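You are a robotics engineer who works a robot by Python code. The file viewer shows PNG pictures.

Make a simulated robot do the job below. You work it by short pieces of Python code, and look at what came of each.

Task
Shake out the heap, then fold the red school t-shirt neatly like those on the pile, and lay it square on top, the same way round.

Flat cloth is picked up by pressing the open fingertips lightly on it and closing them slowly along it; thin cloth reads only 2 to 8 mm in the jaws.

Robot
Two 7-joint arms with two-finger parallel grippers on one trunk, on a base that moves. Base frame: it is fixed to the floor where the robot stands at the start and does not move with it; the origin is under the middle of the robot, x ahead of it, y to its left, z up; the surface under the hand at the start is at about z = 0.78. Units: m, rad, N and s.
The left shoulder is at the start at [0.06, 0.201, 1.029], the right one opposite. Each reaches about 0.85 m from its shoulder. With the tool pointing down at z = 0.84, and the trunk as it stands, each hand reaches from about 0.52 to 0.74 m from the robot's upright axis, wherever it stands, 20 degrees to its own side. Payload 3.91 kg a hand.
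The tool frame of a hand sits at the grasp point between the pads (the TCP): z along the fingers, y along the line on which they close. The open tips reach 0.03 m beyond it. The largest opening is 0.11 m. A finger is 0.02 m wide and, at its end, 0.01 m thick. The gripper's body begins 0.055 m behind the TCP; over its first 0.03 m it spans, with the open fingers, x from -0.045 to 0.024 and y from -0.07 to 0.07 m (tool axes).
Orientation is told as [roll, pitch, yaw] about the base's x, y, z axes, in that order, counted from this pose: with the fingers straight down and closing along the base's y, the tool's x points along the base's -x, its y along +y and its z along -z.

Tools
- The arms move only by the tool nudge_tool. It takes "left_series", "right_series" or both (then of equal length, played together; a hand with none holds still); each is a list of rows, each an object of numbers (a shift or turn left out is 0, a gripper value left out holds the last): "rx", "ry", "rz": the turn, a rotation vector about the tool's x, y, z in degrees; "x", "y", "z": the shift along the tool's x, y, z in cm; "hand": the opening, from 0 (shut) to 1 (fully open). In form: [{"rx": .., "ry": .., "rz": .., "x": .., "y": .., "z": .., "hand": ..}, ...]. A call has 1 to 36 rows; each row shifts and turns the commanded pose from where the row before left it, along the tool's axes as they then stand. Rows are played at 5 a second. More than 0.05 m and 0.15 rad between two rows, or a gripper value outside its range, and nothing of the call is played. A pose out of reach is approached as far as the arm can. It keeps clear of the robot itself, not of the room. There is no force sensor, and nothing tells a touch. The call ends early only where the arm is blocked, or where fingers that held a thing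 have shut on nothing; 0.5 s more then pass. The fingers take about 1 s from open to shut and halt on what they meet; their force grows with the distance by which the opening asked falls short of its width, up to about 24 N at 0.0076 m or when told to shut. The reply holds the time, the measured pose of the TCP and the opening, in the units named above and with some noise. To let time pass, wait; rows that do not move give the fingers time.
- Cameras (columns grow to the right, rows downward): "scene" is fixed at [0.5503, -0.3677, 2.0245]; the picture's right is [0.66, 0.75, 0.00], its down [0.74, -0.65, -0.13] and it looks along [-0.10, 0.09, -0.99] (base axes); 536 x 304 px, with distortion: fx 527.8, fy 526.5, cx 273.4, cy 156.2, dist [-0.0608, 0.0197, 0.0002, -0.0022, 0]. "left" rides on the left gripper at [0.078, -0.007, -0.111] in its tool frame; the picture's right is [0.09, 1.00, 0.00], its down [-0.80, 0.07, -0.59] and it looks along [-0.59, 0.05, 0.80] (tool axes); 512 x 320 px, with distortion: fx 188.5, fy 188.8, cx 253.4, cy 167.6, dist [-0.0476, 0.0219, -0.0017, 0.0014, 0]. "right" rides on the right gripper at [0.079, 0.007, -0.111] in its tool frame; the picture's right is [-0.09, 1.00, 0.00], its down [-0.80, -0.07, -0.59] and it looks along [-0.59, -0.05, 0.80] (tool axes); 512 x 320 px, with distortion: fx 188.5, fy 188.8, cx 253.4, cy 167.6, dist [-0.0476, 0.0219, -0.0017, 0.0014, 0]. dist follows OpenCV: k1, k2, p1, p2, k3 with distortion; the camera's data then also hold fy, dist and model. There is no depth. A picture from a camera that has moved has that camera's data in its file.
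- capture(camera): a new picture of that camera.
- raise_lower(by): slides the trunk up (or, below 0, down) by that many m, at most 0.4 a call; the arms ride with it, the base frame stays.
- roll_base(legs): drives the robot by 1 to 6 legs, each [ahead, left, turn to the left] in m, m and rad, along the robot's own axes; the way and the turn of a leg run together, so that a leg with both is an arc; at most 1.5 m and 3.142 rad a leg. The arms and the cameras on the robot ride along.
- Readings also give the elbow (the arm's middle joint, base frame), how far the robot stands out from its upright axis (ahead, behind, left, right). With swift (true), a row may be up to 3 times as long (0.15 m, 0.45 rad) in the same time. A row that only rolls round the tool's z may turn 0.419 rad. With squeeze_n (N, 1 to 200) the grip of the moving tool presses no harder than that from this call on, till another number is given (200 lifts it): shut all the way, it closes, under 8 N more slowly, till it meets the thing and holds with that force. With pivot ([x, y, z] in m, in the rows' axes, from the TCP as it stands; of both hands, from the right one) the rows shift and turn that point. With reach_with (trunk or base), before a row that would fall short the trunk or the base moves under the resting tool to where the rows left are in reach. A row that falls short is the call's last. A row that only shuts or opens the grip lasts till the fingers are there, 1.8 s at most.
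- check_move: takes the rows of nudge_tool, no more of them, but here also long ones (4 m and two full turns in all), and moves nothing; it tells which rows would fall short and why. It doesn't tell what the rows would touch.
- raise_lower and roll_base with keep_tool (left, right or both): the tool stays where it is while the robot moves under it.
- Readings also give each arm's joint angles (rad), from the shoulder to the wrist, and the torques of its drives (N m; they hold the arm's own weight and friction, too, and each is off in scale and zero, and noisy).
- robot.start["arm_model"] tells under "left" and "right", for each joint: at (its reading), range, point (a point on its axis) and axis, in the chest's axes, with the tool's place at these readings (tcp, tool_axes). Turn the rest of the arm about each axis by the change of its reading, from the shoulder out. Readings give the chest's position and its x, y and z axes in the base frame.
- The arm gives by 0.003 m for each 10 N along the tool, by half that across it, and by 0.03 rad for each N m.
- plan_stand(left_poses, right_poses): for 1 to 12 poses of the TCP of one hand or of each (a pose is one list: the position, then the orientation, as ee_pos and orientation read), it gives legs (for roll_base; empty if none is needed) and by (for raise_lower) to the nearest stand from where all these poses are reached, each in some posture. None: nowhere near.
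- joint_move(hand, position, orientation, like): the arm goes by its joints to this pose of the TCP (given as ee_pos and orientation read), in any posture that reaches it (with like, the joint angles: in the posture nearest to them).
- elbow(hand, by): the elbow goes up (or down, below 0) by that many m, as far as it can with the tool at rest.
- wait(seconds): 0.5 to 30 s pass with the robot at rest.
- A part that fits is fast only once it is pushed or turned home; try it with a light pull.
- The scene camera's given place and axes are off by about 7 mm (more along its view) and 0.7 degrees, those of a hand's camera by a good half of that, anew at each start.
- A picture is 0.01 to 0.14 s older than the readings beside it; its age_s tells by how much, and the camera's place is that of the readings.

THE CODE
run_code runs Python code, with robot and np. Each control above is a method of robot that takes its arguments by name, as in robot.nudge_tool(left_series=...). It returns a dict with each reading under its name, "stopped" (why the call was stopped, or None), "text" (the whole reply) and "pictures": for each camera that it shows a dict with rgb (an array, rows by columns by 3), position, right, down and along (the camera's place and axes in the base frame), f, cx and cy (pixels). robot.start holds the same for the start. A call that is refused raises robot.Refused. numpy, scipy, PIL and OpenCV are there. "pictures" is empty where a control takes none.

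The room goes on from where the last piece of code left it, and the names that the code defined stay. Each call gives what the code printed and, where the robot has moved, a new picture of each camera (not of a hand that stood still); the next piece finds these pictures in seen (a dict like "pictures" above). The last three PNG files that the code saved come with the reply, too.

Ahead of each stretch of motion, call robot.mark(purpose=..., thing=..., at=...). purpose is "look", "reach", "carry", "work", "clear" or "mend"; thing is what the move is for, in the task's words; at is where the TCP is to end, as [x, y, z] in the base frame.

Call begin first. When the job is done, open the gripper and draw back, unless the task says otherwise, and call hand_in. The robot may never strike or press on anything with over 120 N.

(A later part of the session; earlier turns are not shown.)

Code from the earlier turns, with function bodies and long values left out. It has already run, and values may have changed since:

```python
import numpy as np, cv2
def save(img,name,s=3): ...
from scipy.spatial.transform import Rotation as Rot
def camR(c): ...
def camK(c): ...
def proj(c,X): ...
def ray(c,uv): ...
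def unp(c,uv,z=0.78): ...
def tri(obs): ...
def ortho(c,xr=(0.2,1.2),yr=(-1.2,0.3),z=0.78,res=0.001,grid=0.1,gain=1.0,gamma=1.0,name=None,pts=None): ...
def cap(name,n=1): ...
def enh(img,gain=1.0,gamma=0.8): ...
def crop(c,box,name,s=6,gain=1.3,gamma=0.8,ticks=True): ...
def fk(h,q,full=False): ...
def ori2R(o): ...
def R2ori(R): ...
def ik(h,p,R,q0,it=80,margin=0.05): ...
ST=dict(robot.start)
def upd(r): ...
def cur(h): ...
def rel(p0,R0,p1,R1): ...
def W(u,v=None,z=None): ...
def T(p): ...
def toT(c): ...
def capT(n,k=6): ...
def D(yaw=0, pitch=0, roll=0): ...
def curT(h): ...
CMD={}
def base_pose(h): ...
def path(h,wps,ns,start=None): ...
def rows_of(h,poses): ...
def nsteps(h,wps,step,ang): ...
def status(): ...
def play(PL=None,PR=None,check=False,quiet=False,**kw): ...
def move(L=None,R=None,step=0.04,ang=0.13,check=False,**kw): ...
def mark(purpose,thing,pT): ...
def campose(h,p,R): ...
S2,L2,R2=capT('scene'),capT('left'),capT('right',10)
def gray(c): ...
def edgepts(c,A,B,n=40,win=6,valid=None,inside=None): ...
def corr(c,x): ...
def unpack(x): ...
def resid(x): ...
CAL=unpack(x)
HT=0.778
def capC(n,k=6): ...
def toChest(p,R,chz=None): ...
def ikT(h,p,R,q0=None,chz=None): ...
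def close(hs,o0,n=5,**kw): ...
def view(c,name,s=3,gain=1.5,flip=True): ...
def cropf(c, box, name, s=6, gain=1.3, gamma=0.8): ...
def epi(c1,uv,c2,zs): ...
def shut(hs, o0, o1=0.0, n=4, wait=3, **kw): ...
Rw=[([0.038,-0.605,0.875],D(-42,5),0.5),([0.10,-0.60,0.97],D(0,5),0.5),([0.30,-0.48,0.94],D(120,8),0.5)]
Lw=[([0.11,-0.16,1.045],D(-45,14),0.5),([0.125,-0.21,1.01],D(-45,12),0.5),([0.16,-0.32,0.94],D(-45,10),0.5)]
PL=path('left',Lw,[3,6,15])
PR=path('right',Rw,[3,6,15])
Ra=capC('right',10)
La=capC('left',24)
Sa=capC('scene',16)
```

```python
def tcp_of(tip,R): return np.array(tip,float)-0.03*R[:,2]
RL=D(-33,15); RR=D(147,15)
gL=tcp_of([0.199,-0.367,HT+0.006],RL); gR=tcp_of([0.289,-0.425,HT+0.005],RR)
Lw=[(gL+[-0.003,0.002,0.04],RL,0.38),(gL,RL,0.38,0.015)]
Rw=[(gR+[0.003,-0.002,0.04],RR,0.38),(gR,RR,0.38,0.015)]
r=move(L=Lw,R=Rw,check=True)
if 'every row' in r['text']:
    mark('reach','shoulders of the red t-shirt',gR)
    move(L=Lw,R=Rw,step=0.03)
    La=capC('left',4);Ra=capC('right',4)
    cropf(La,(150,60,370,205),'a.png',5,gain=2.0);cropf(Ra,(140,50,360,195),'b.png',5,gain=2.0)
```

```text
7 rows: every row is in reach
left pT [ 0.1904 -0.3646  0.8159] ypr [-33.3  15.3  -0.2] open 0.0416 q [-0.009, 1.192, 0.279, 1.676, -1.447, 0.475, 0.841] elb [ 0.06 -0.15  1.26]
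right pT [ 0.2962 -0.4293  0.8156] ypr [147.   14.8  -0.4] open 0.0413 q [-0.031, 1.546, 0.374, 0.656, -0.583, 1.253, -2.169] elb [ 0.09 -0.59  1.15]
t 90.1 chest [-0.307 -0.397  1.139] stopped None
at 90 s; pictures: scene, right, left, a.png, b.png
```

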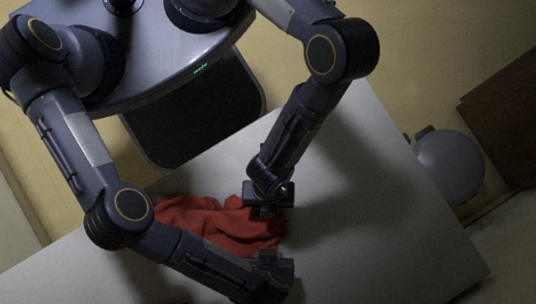

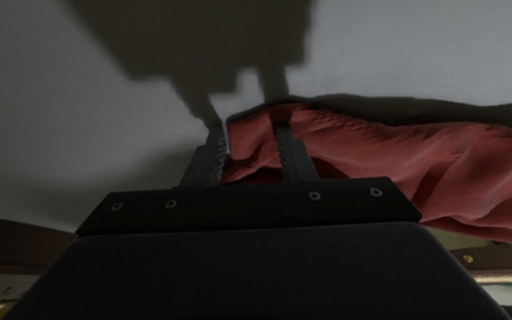

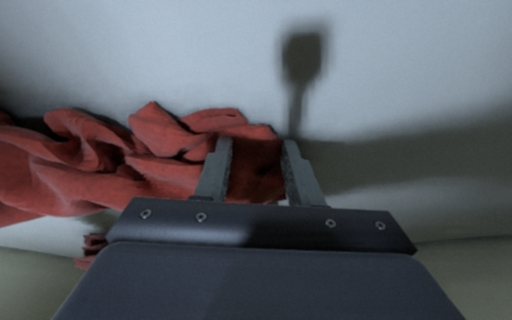

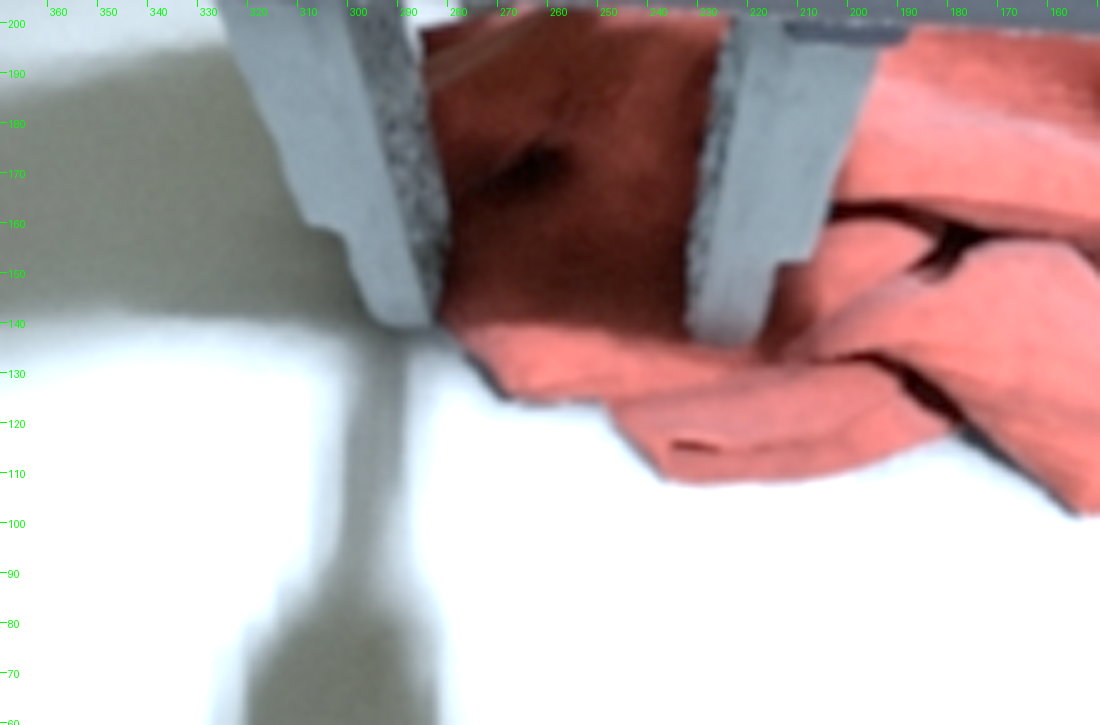

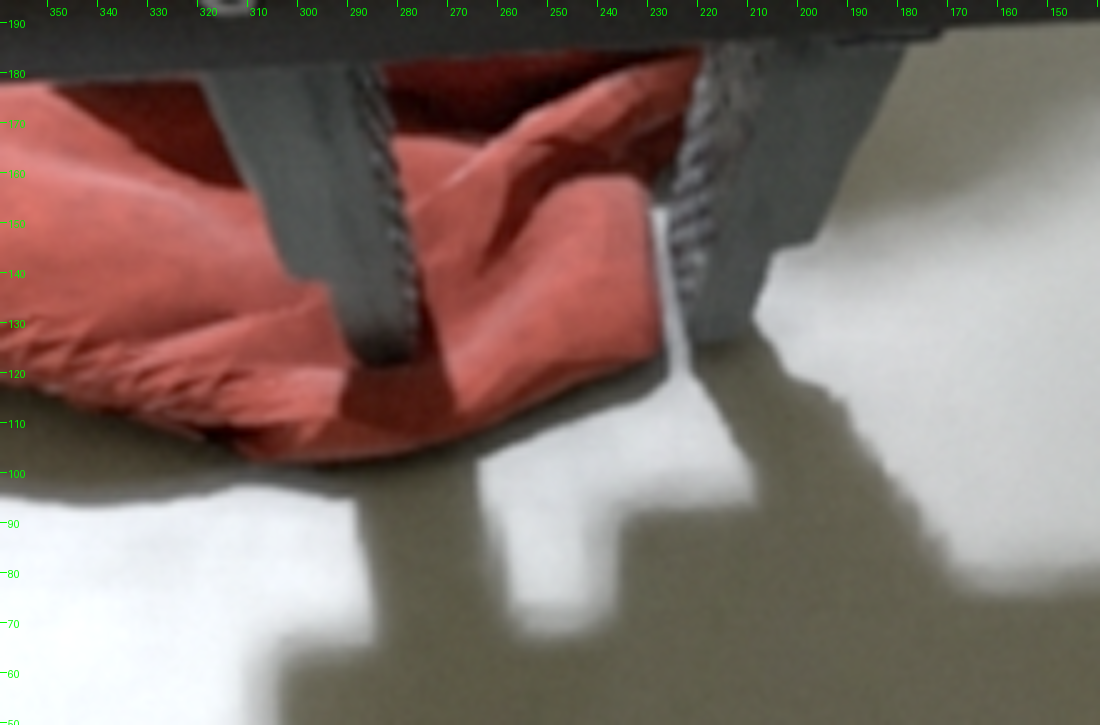

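```python
def pinch(hs,levels=(0.19,0.0),dz=0.0,**kw):
    P_={}
    for h in hs:
        p,R=base_pose(h); P_[h]=[(p+[0,0,dz],R,g) for g in levels]
    return play(P_.get('left'),P_.get('right'),**kw)
pinch(['left','right'],(0.25,0.12,0.0),dz=-0.001)
La=capC('left',4);Ra=capC('right',4)
cropf(La,(150,60,370,205),'a.png',5,gain=2.0);cropf(Ra,(140,50,360,195),'b.png',5,gain=2.0)
```

```text
left pT [ 0.1909 -0.3641  0.8159] ypr [-33.2  15.5  -0.3] open 0.004 q [-0.007, 1.19, 0.278, 1.676, -1.443, 0.468, 0.838] elb [ 0.06 -0.15  1.26]
right pT [ 0.2967 -0.4297  0.8155] ypr [147.  15.   0.] open 0.0066 q [-0.035, 1.555, 0.372, 0.637, -0.581, 1.269, -2.173] elb [ 0.09 -0.59  1.15]
t 96.6 chest [-0.308 -0.397  1.138] stopped None
at 97 s; pictures: scene, right, left, a.png, b.png
```

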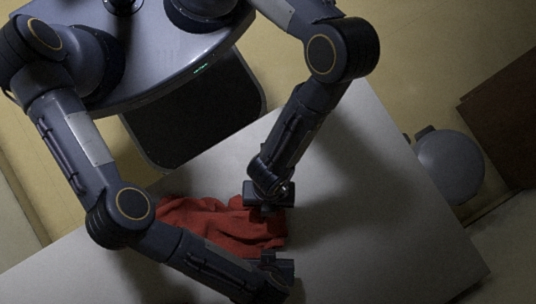

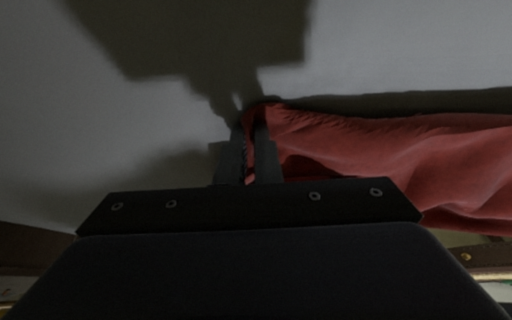

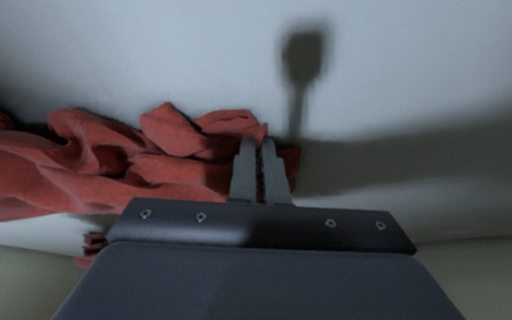

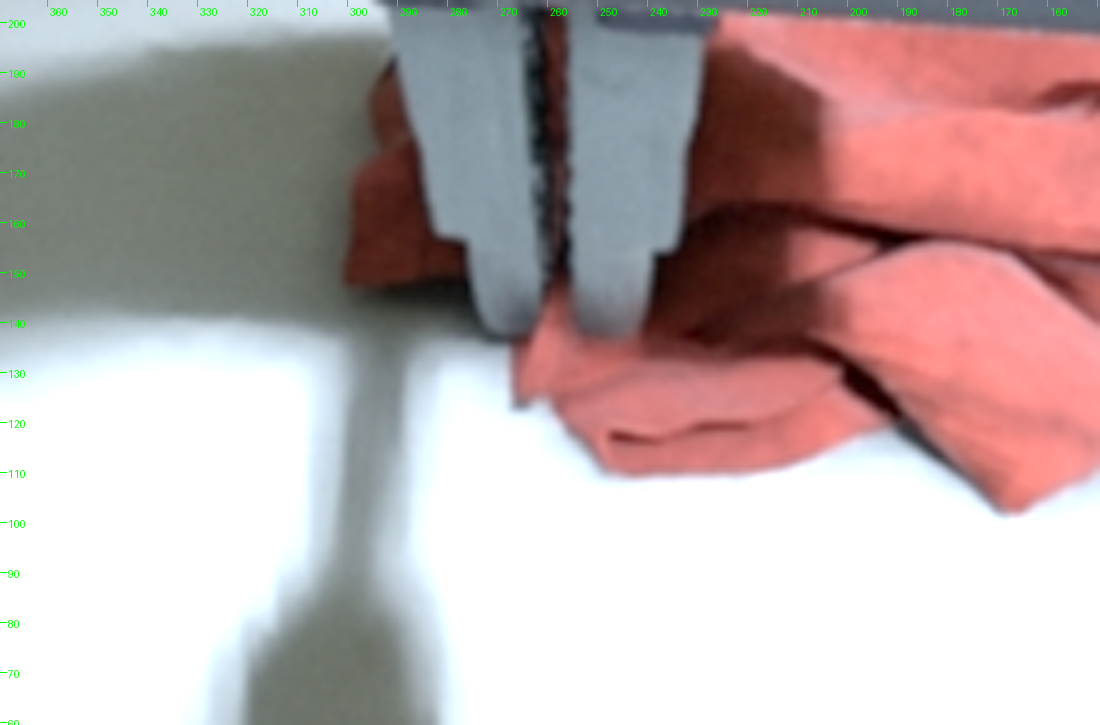

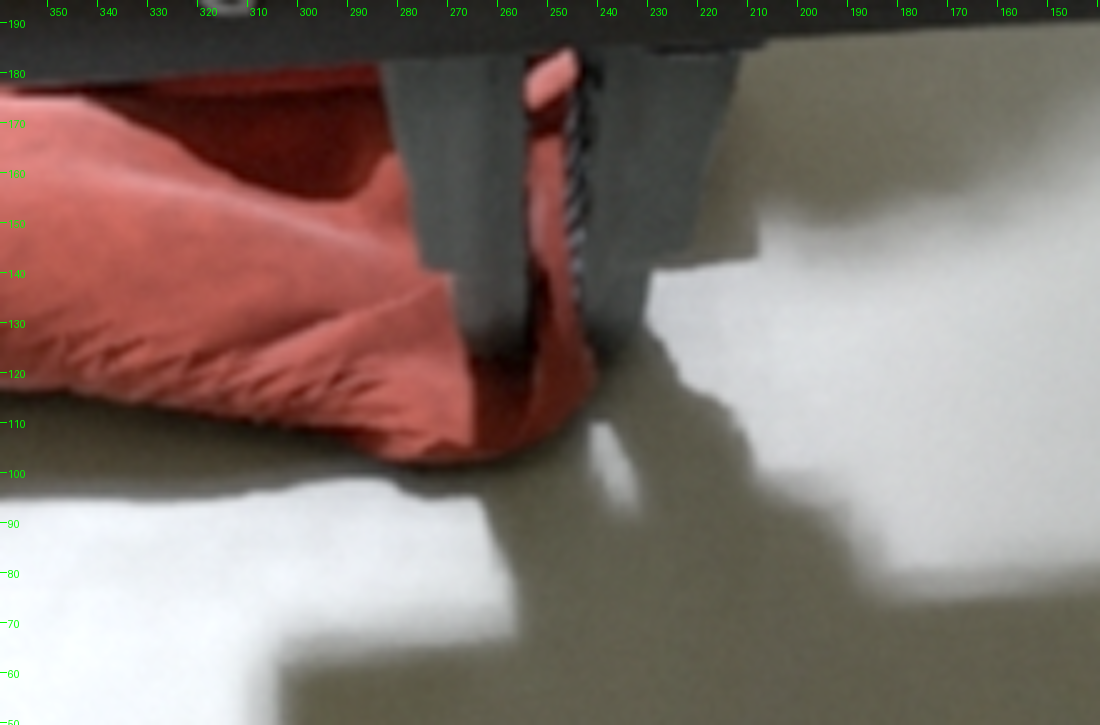

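```python
Lw=[([0.175,-0.35,0.98],D(-52,18)),([0.20,-0.285,1.30],D(-85,28))]
Rw=[([0.26,-0.46,0.98],D(128,18)),([0.20,-0.485,1.30],D(85,28))]
r=move(L=Lw,R=Rw,check=True)
if 'every row' in r['text']:
    mark('work','lift the red t-shirt by its shoulders',Rw[-1][0])
    move(L=Lw,R=Rw,step=0.04)
    La=capC('left',6);Ra=capC('right',6); Sa=capC('scene',6)
    view(La,'a.png',2.6,gain=1.8);view(Ra,'b.png',2.6,gain=1.8); view(Sa,'c.png',3,gain=1.9,flip=False)
```

```text
14 rows: every row is in reach
left pT [ 0.1982 -0.2838  1.3017] ypr [-85.   28.5   0. ] open 0.0036 q [0.368, 0.658, 1.23, 1.086, -0.534, 1.637, -0.836] elb [-0.06 -0.03  1.36]
right pT [ 0.1981 -0.4861  1.3008] ypr [85.4 28.1 -0.4] open 0.005 q [-0.024, 0.466, 0.454, 1.094, -0.091, 1.522, -1.07] elb [-0.1  -0.7   1.42]
t 99.9 chest [-0.308 -0.397  1.138] stopped None
at 102 s; pictures: scene, right, left, a.png, b.png, c.png
```

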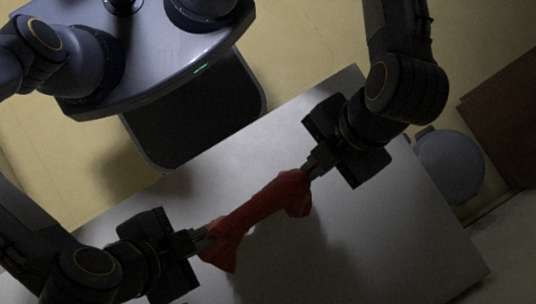

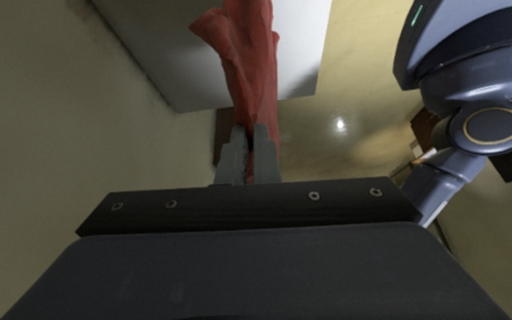

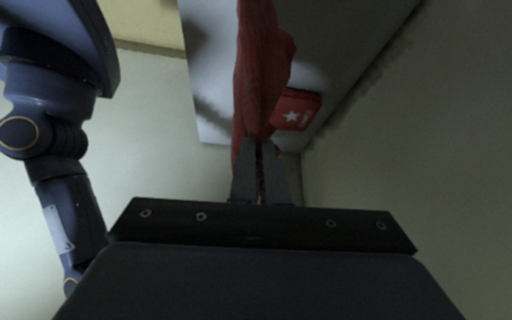

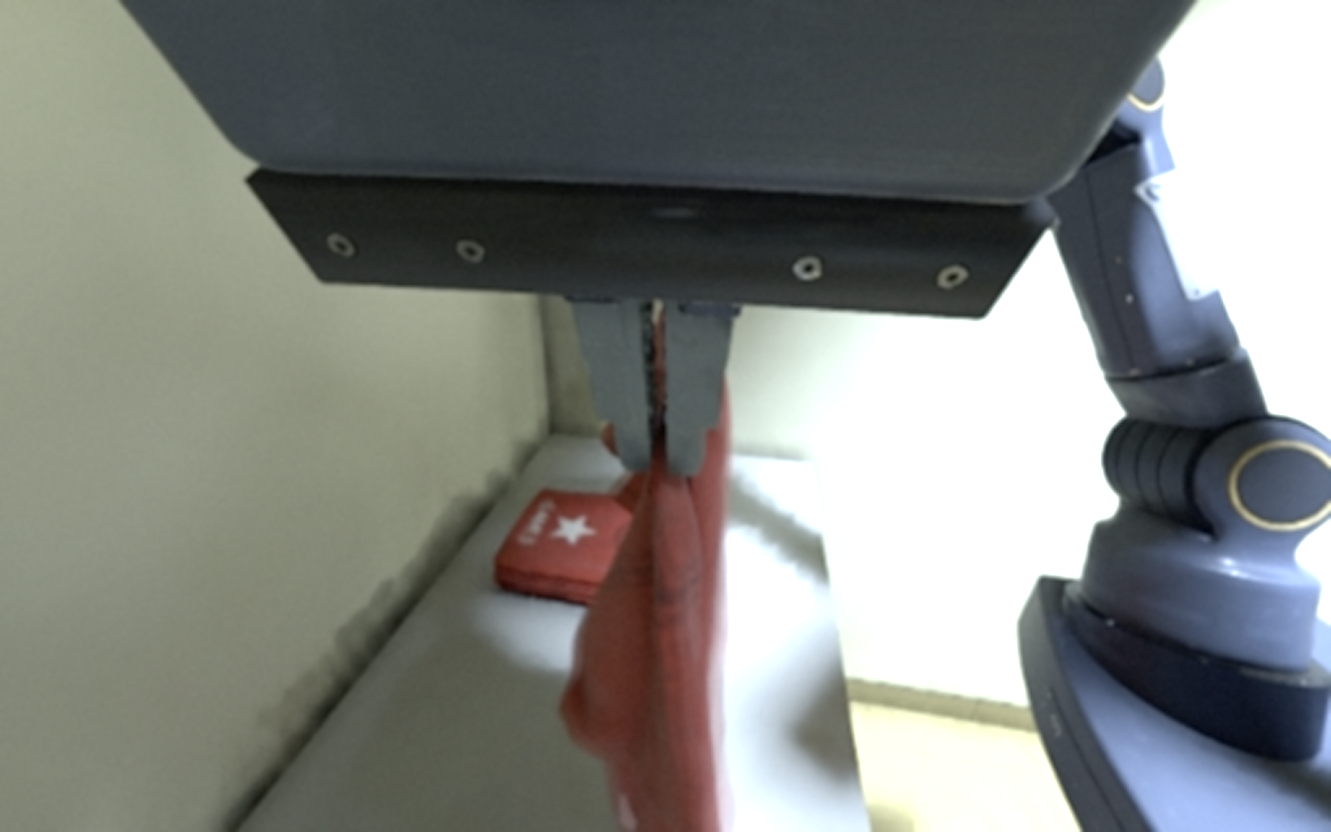

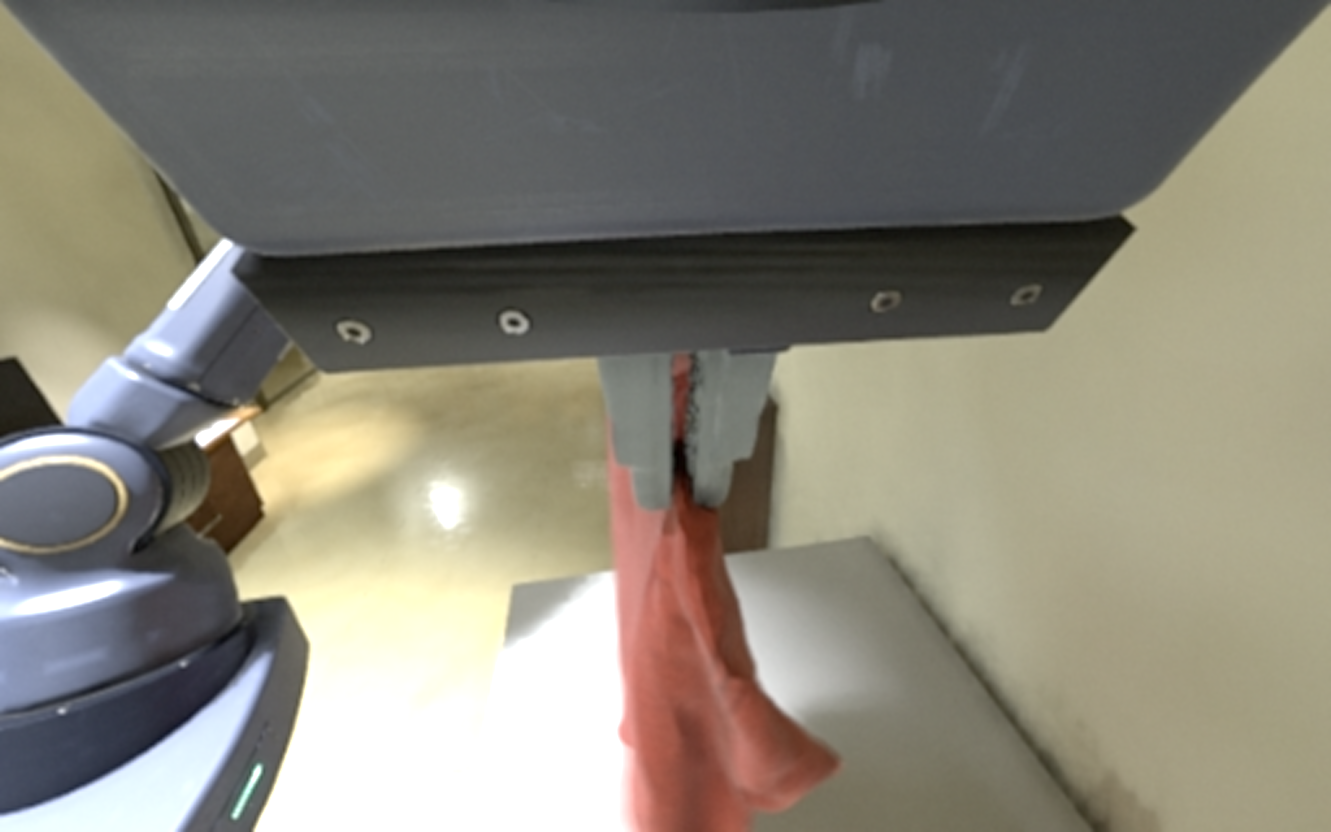

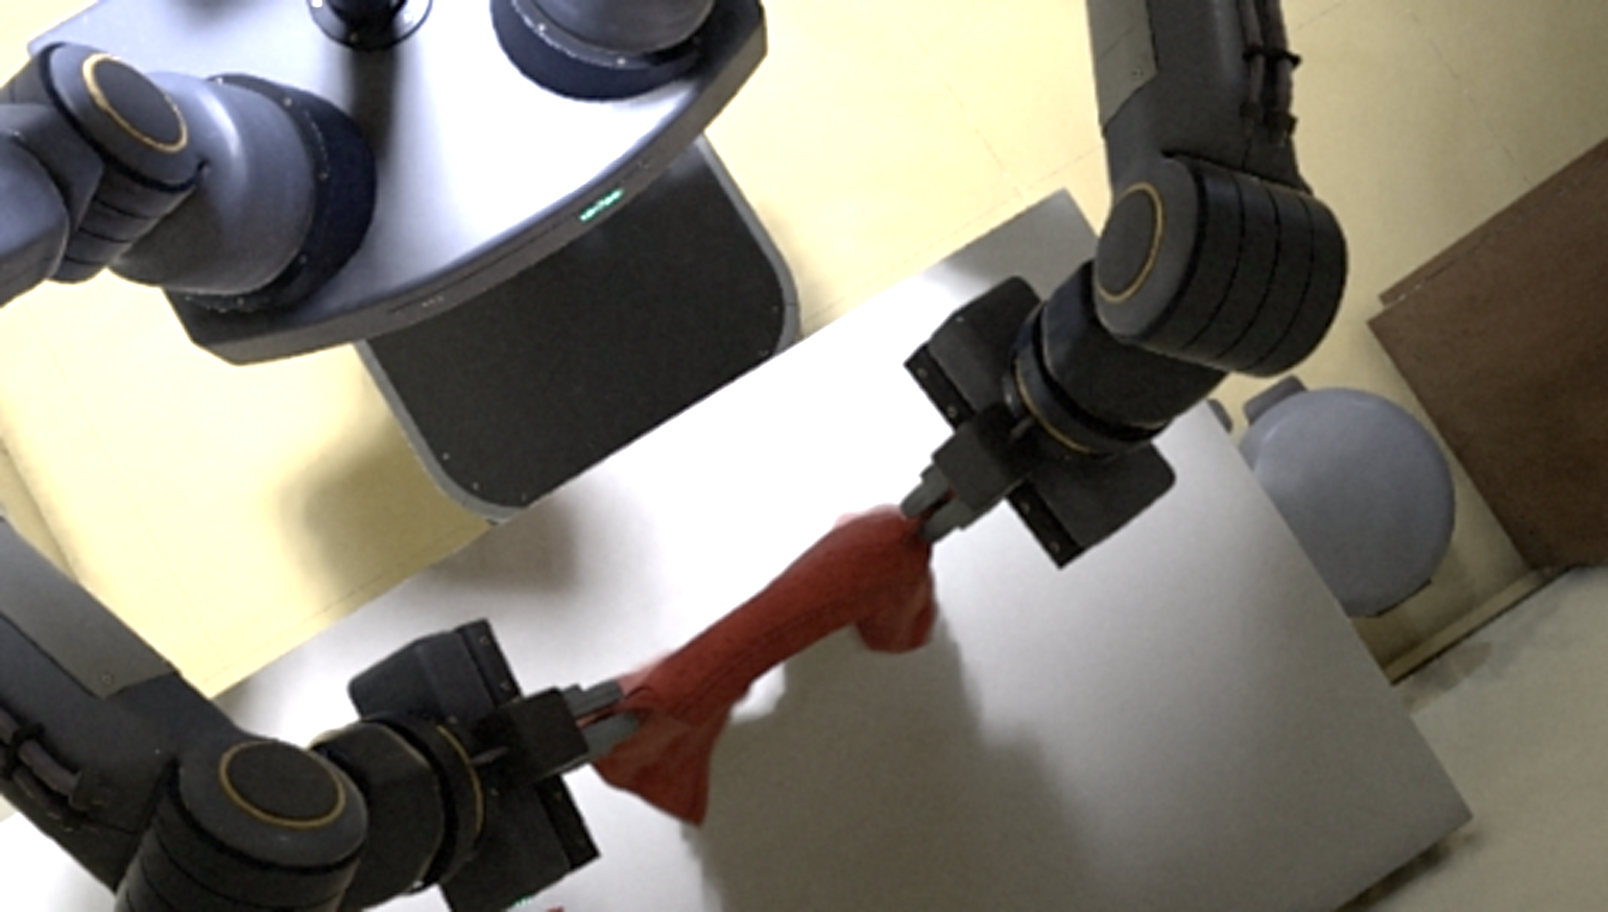

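```python
def tilt(R,a): return Rot.from_euler('y',-a,degrees=True).as_matrix()@R
def shake(n=2,d=(0.06,0,0.07),check=False):
    P_={}
    for h in('left','right'):
        p,R=base_pose(h); s=[]
        for k in range(n): s+=[(p-np.array(d),R,None)]*2+[(p,R,None)]*2
        P_[h]=s
    return play(P_['left'],P_['right'],check=check,**({} if check else {'swift':True}))
def two(c,half,pitch,tl,yaw=85,g=None,step=None):
    out=[]
    for sg in(1,-1):
        R=tilt(D(-sg*yaw,pitch),tl); w=[tcp_of([c[0],c[1]+sg*half,c[2]],R),R,g]
        if step: w.append(step)
        out.append(tuple(w))
    return out
def move2(ws,**kw): return move(L=[w[0] for w in ws],R=[w[1] for w in ws],**kw)
for h in('left','right'):
    p,R=curT(h); print(p+0.03*R[:,2])
ws=[two([0.44,-0.36,1.24],0.086,25,40),two([0.40,-0.36,1.16],0.086,25,40),two([0.20,-0.36,0.96],0.086,22,30),two([0.02,-0.36,0.805],0.086,18,12)]
shake(check=True); move2(ws,check=True)
```

```text
[ 0.1995 -0.2981  1.2753]
[ 0.1995 -0.4721  1.2743]
8 rows: every row is in reach
22 rows: every row is in reach
at 103 s; pictures: scene
```

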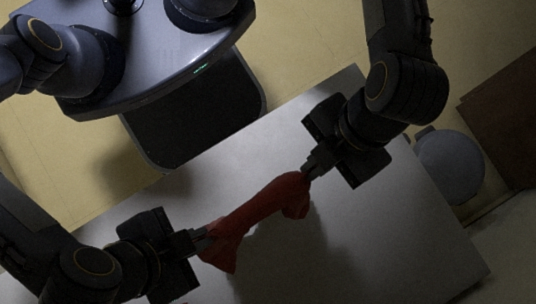

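```python
mark('work','shake out the red t-shirt',base_pose('right')[0])
shake(2,(0.07,0,0.06))
La=capC('left',3);Ra=capC('right',3); Sa=capC('scene',3)
view(La,'a.png',2,gain=1.8);view(Ra,'b.png',2,gain=1.8); view(Sa,'c.png',2.5,gain=1.9,flip=False)
```

```text
left pT [ 0.1969 -0.2845  1.3019] ypr [-85.2  28.2   0. ] open 0.0036 q [0.361, 0.646, 1.21, 1.091, -0.52, 1.635, -0.845] elb [-0.06 -0.04  1.37]
right pT [ 0.1986 -0.4862  1.301 ] ypr [85.5 28.1 -0.4] open 0.005 q [-0.019, 0.468, 0.463, 1.093, -0.096, 1.524, -1.07] elb [-0.1  -0.7   1.42]
t 106.5 chest [-0.307 -0.397  1.139] stopped None
at 107 s; pictures: scene, a.png, b.png, c.png
```

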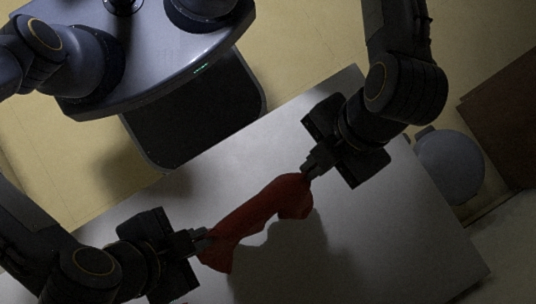

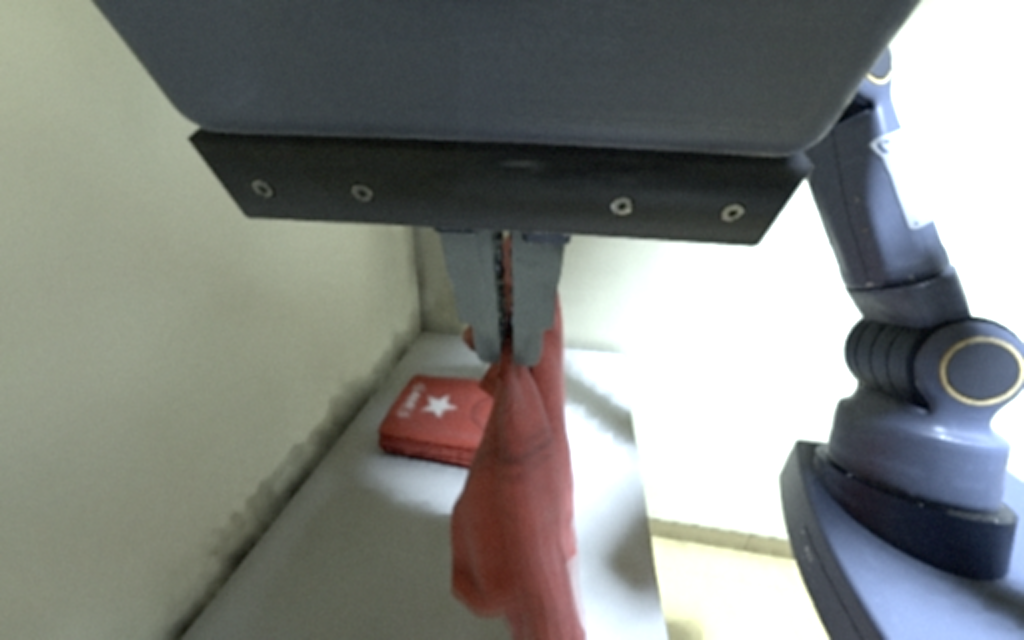

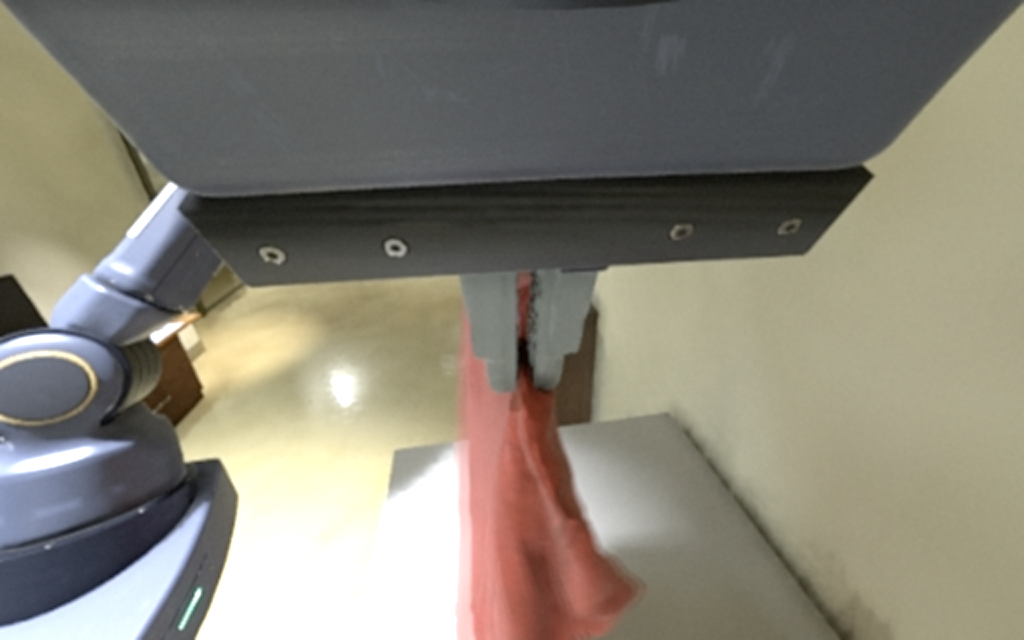

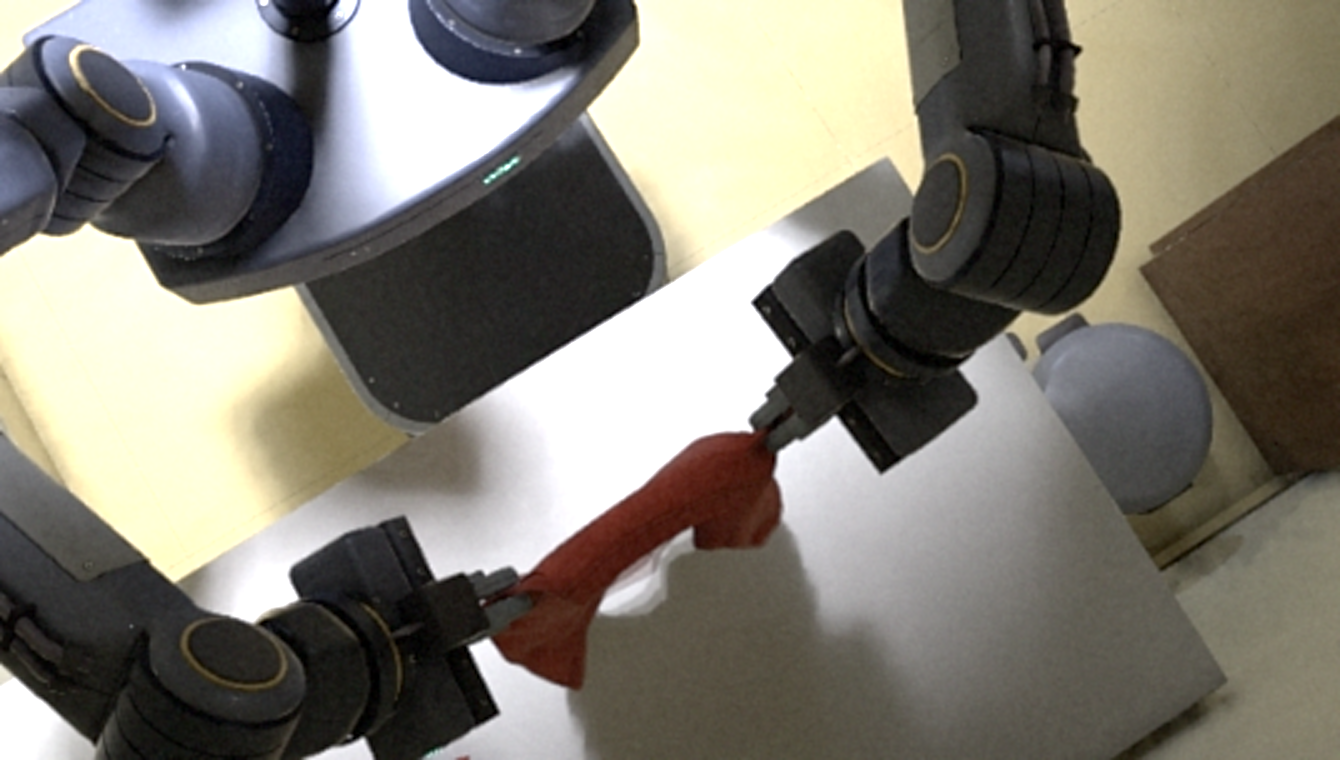

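```python
mark('work','spread the red t-shirt on the table',ws[-1][1][0])
move2(ws,step=0.04)
La=capC('left',6);Ra=capC('right',6); Sa=capC('scene',8)
view(La,'a.png',2.5,gain=1.6);view(Ra,'b.png',2.5,gain=1.6); ortho(Sa,xr=(-0.08,0.55),yr=(-0.7,0.0),z=HT+.005,res=0.0006,grid=0.05,gain=1.7,name='c.png')
```

```text
left pT [ 0.011  -0.2648  0.8342] ypr [-89.1  19.   12.5] open 0.0036 q [0.752, 1.112, 0.599, 2.379, -2.372, 0.654, 0.358] elb [-0.03  0.05  1.21]
right pT [ 0.0137 -0.456   0.8335] ypr [ 89.3  19.  -12.6] open 0.005 q [-0.407, 1.08, -0.248, 2.334, -0.279, -0.489, -0.988] elb [ 0.02 -0.54  1.33]
t 113.2 chest [-0.308 -0.396  1.139] stopped None
at 113 s; pictures: scene, right, left, a.png, b.png, c.png
```

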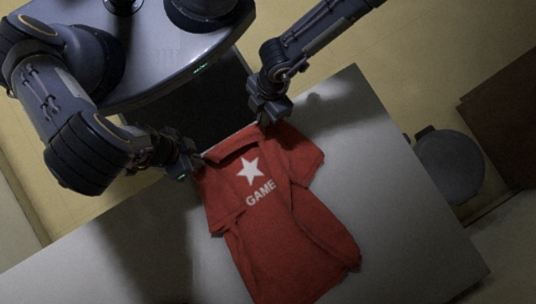

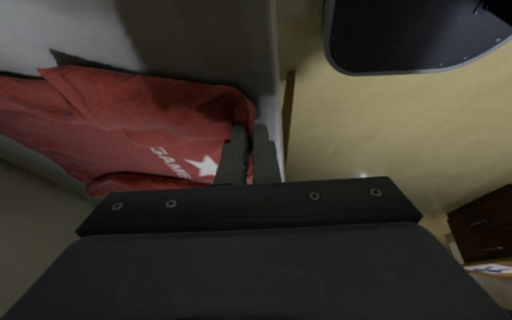

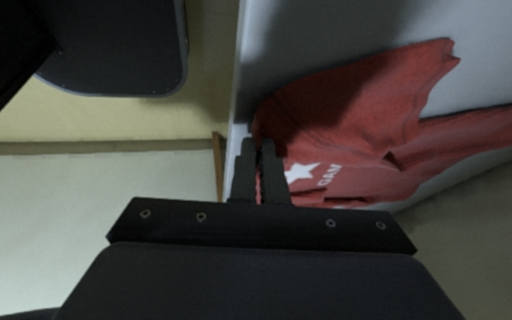

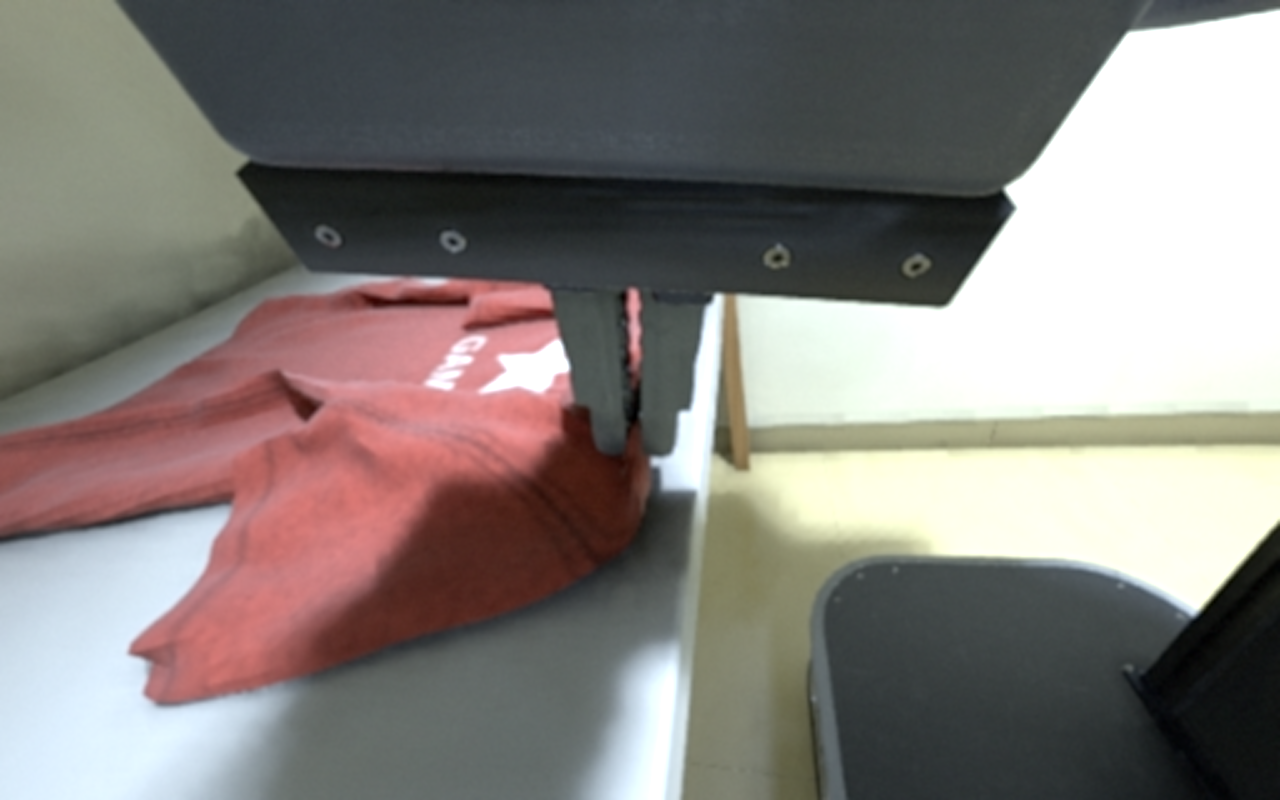

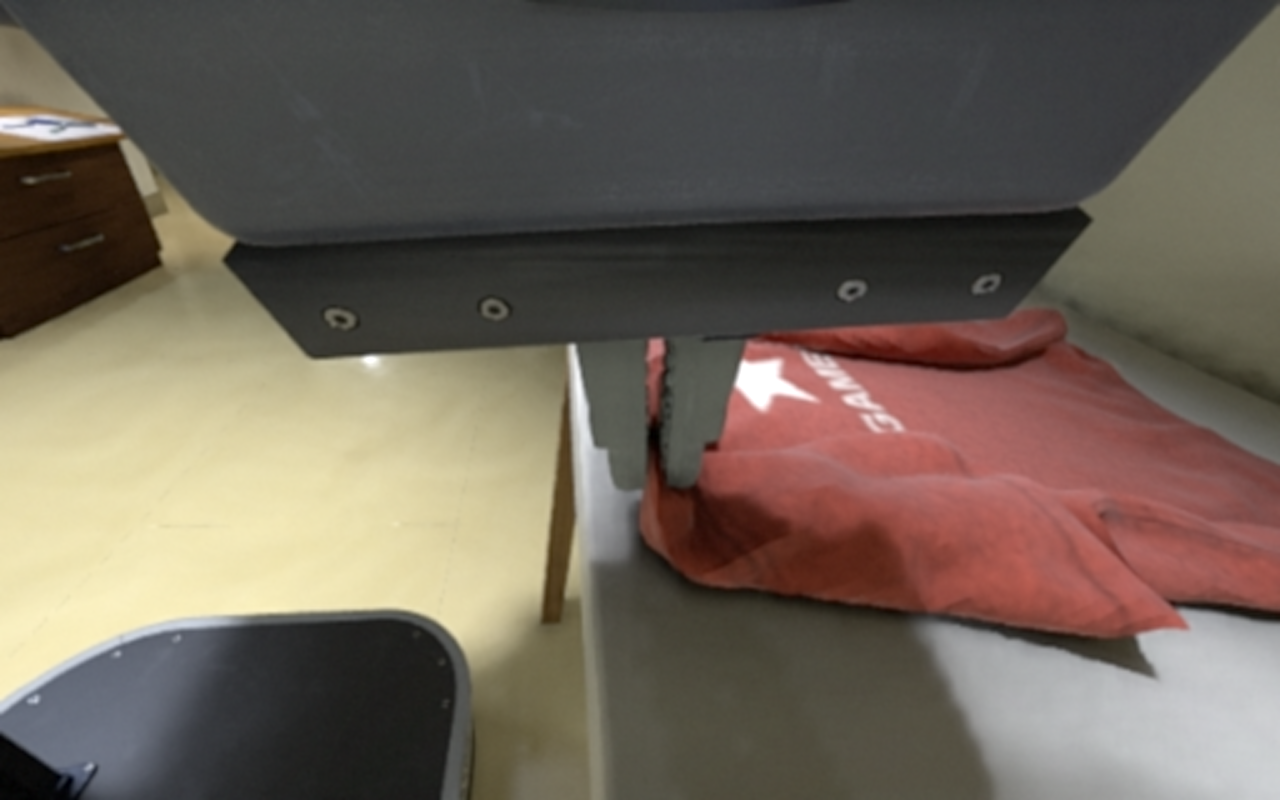

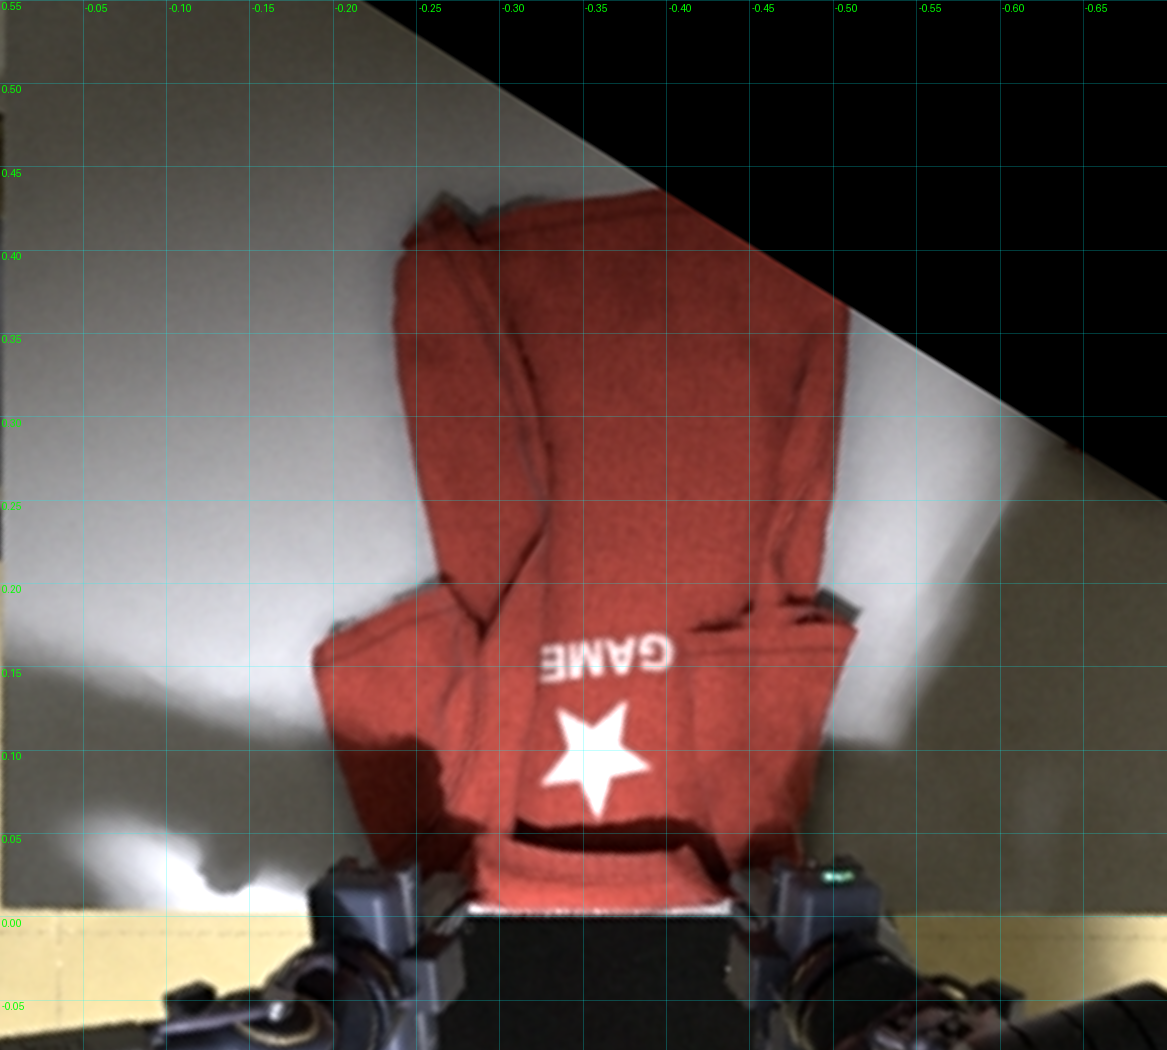

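```python
print(unp(corr(S2,CAL['scene']),[[207,83],[128,128],[80,130]],0.87))
pL,RL=base_pose('left'); pR,RR=base_pose('right')
Lw=[(pL+[-0.004,0,0.003],RL,0.35),(pL+[0.03,0.02,0.08],D(-70,15),0.45),([0.29,-0.25,0.96],D(0,12),0.45)]
Rw=[(pR+[-0.004,0,0.003],RR,0.35),(pR+[0.03,-0.02,0.08],D(70,15),0.45),([0.29,-0.50,0.96],D(0,12),0.45)]
ns=[2,4,10]
PL=path('left',Lw,ns);PR=path('right',Rw,ns)
r=play(PL,PR,check=True)
if 'every row' in r['text']:
    mark('reach','hem corners of the red t-shirt',[0.38,-0.5,0.96])
    play(PL,PR)
    r=upd(robot.roll_base(legs=[[0.09,0.02,0]])); CMD.clear(); status(); print(r['stopped'],ST['stands out'])
    La=capC('left',10);Ra=capC('right',10); Sa=capC('scene',8)
    ortho(La,xr=(0.28,0.5),yr=(-0.42,-0.15),z=HT+.006,res=0.00025,grid=0.02,gain=2.2,name='a.png')
    ortho(Ra,xr=(0.28,0.5),yr=(-0.62,-0.35),z=HT+.006,res=0.00025,grid=0.02,gain=2.2,name='b.png')
    ortho(Sa,xr=(-0.08,0.55),yr=(-0.7,0.0),z=HT+.005,res=0.0006,grid=0.05,gain=1.7,name='c.png')
```

```text
[[-0.1116 -0.3375  0.87  ]
 [-0.1159 -0.5401  0.87  ]
 [-0.1689 -0.6338  0.87  ]]
16 rows: every row is in reach
left pT [ 0.2879 -0.2501  0.9611] ypr [ 0.1 11.8 -0.2] open 0.0495 q [0.19, 0.96, 0.518, 1.405, -1.037, 0.946, 0.737] elb [ 0.02 -0.08  1.3 ]
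right pT [ 0.2901 -0.4996  0.9607] ypr [-0.  12.   0.2] open 0.0495 q [-0.541, 1.028, -0.588, 1.368, 0.176, 0.7, 0.08] elb [-0.   -0.52  1.35]
t 116.9 chest [-0.307 -0.397  1.139] stopped None
left pT [ 0.3786 -0.2304  0.961 ] ypr [-0.  11.9 -0.2] open 0.0495 q [0.19, 0.96, 0.518, 1.405, -1.038, 0.944, 0.737] elb [ 0.11 -0.06  1.3 ]
right pT [ 0.3804 -0.4799  0.9601] ypr [ 0.2 12.   0.2] open 0.0495 q [-0.539, 1.026, -0.586, 1.372, 0.175, 0.696, 0.077] elb [ 0.09 -0.5   1.35]
t 118.4 chest [-0.216 -0.377  1.139] stopped None
None [0.63, 0.29, 0.4, 0.3]
at 118 s; pictures: scene, right, left, a.png, b.png, c.png
```

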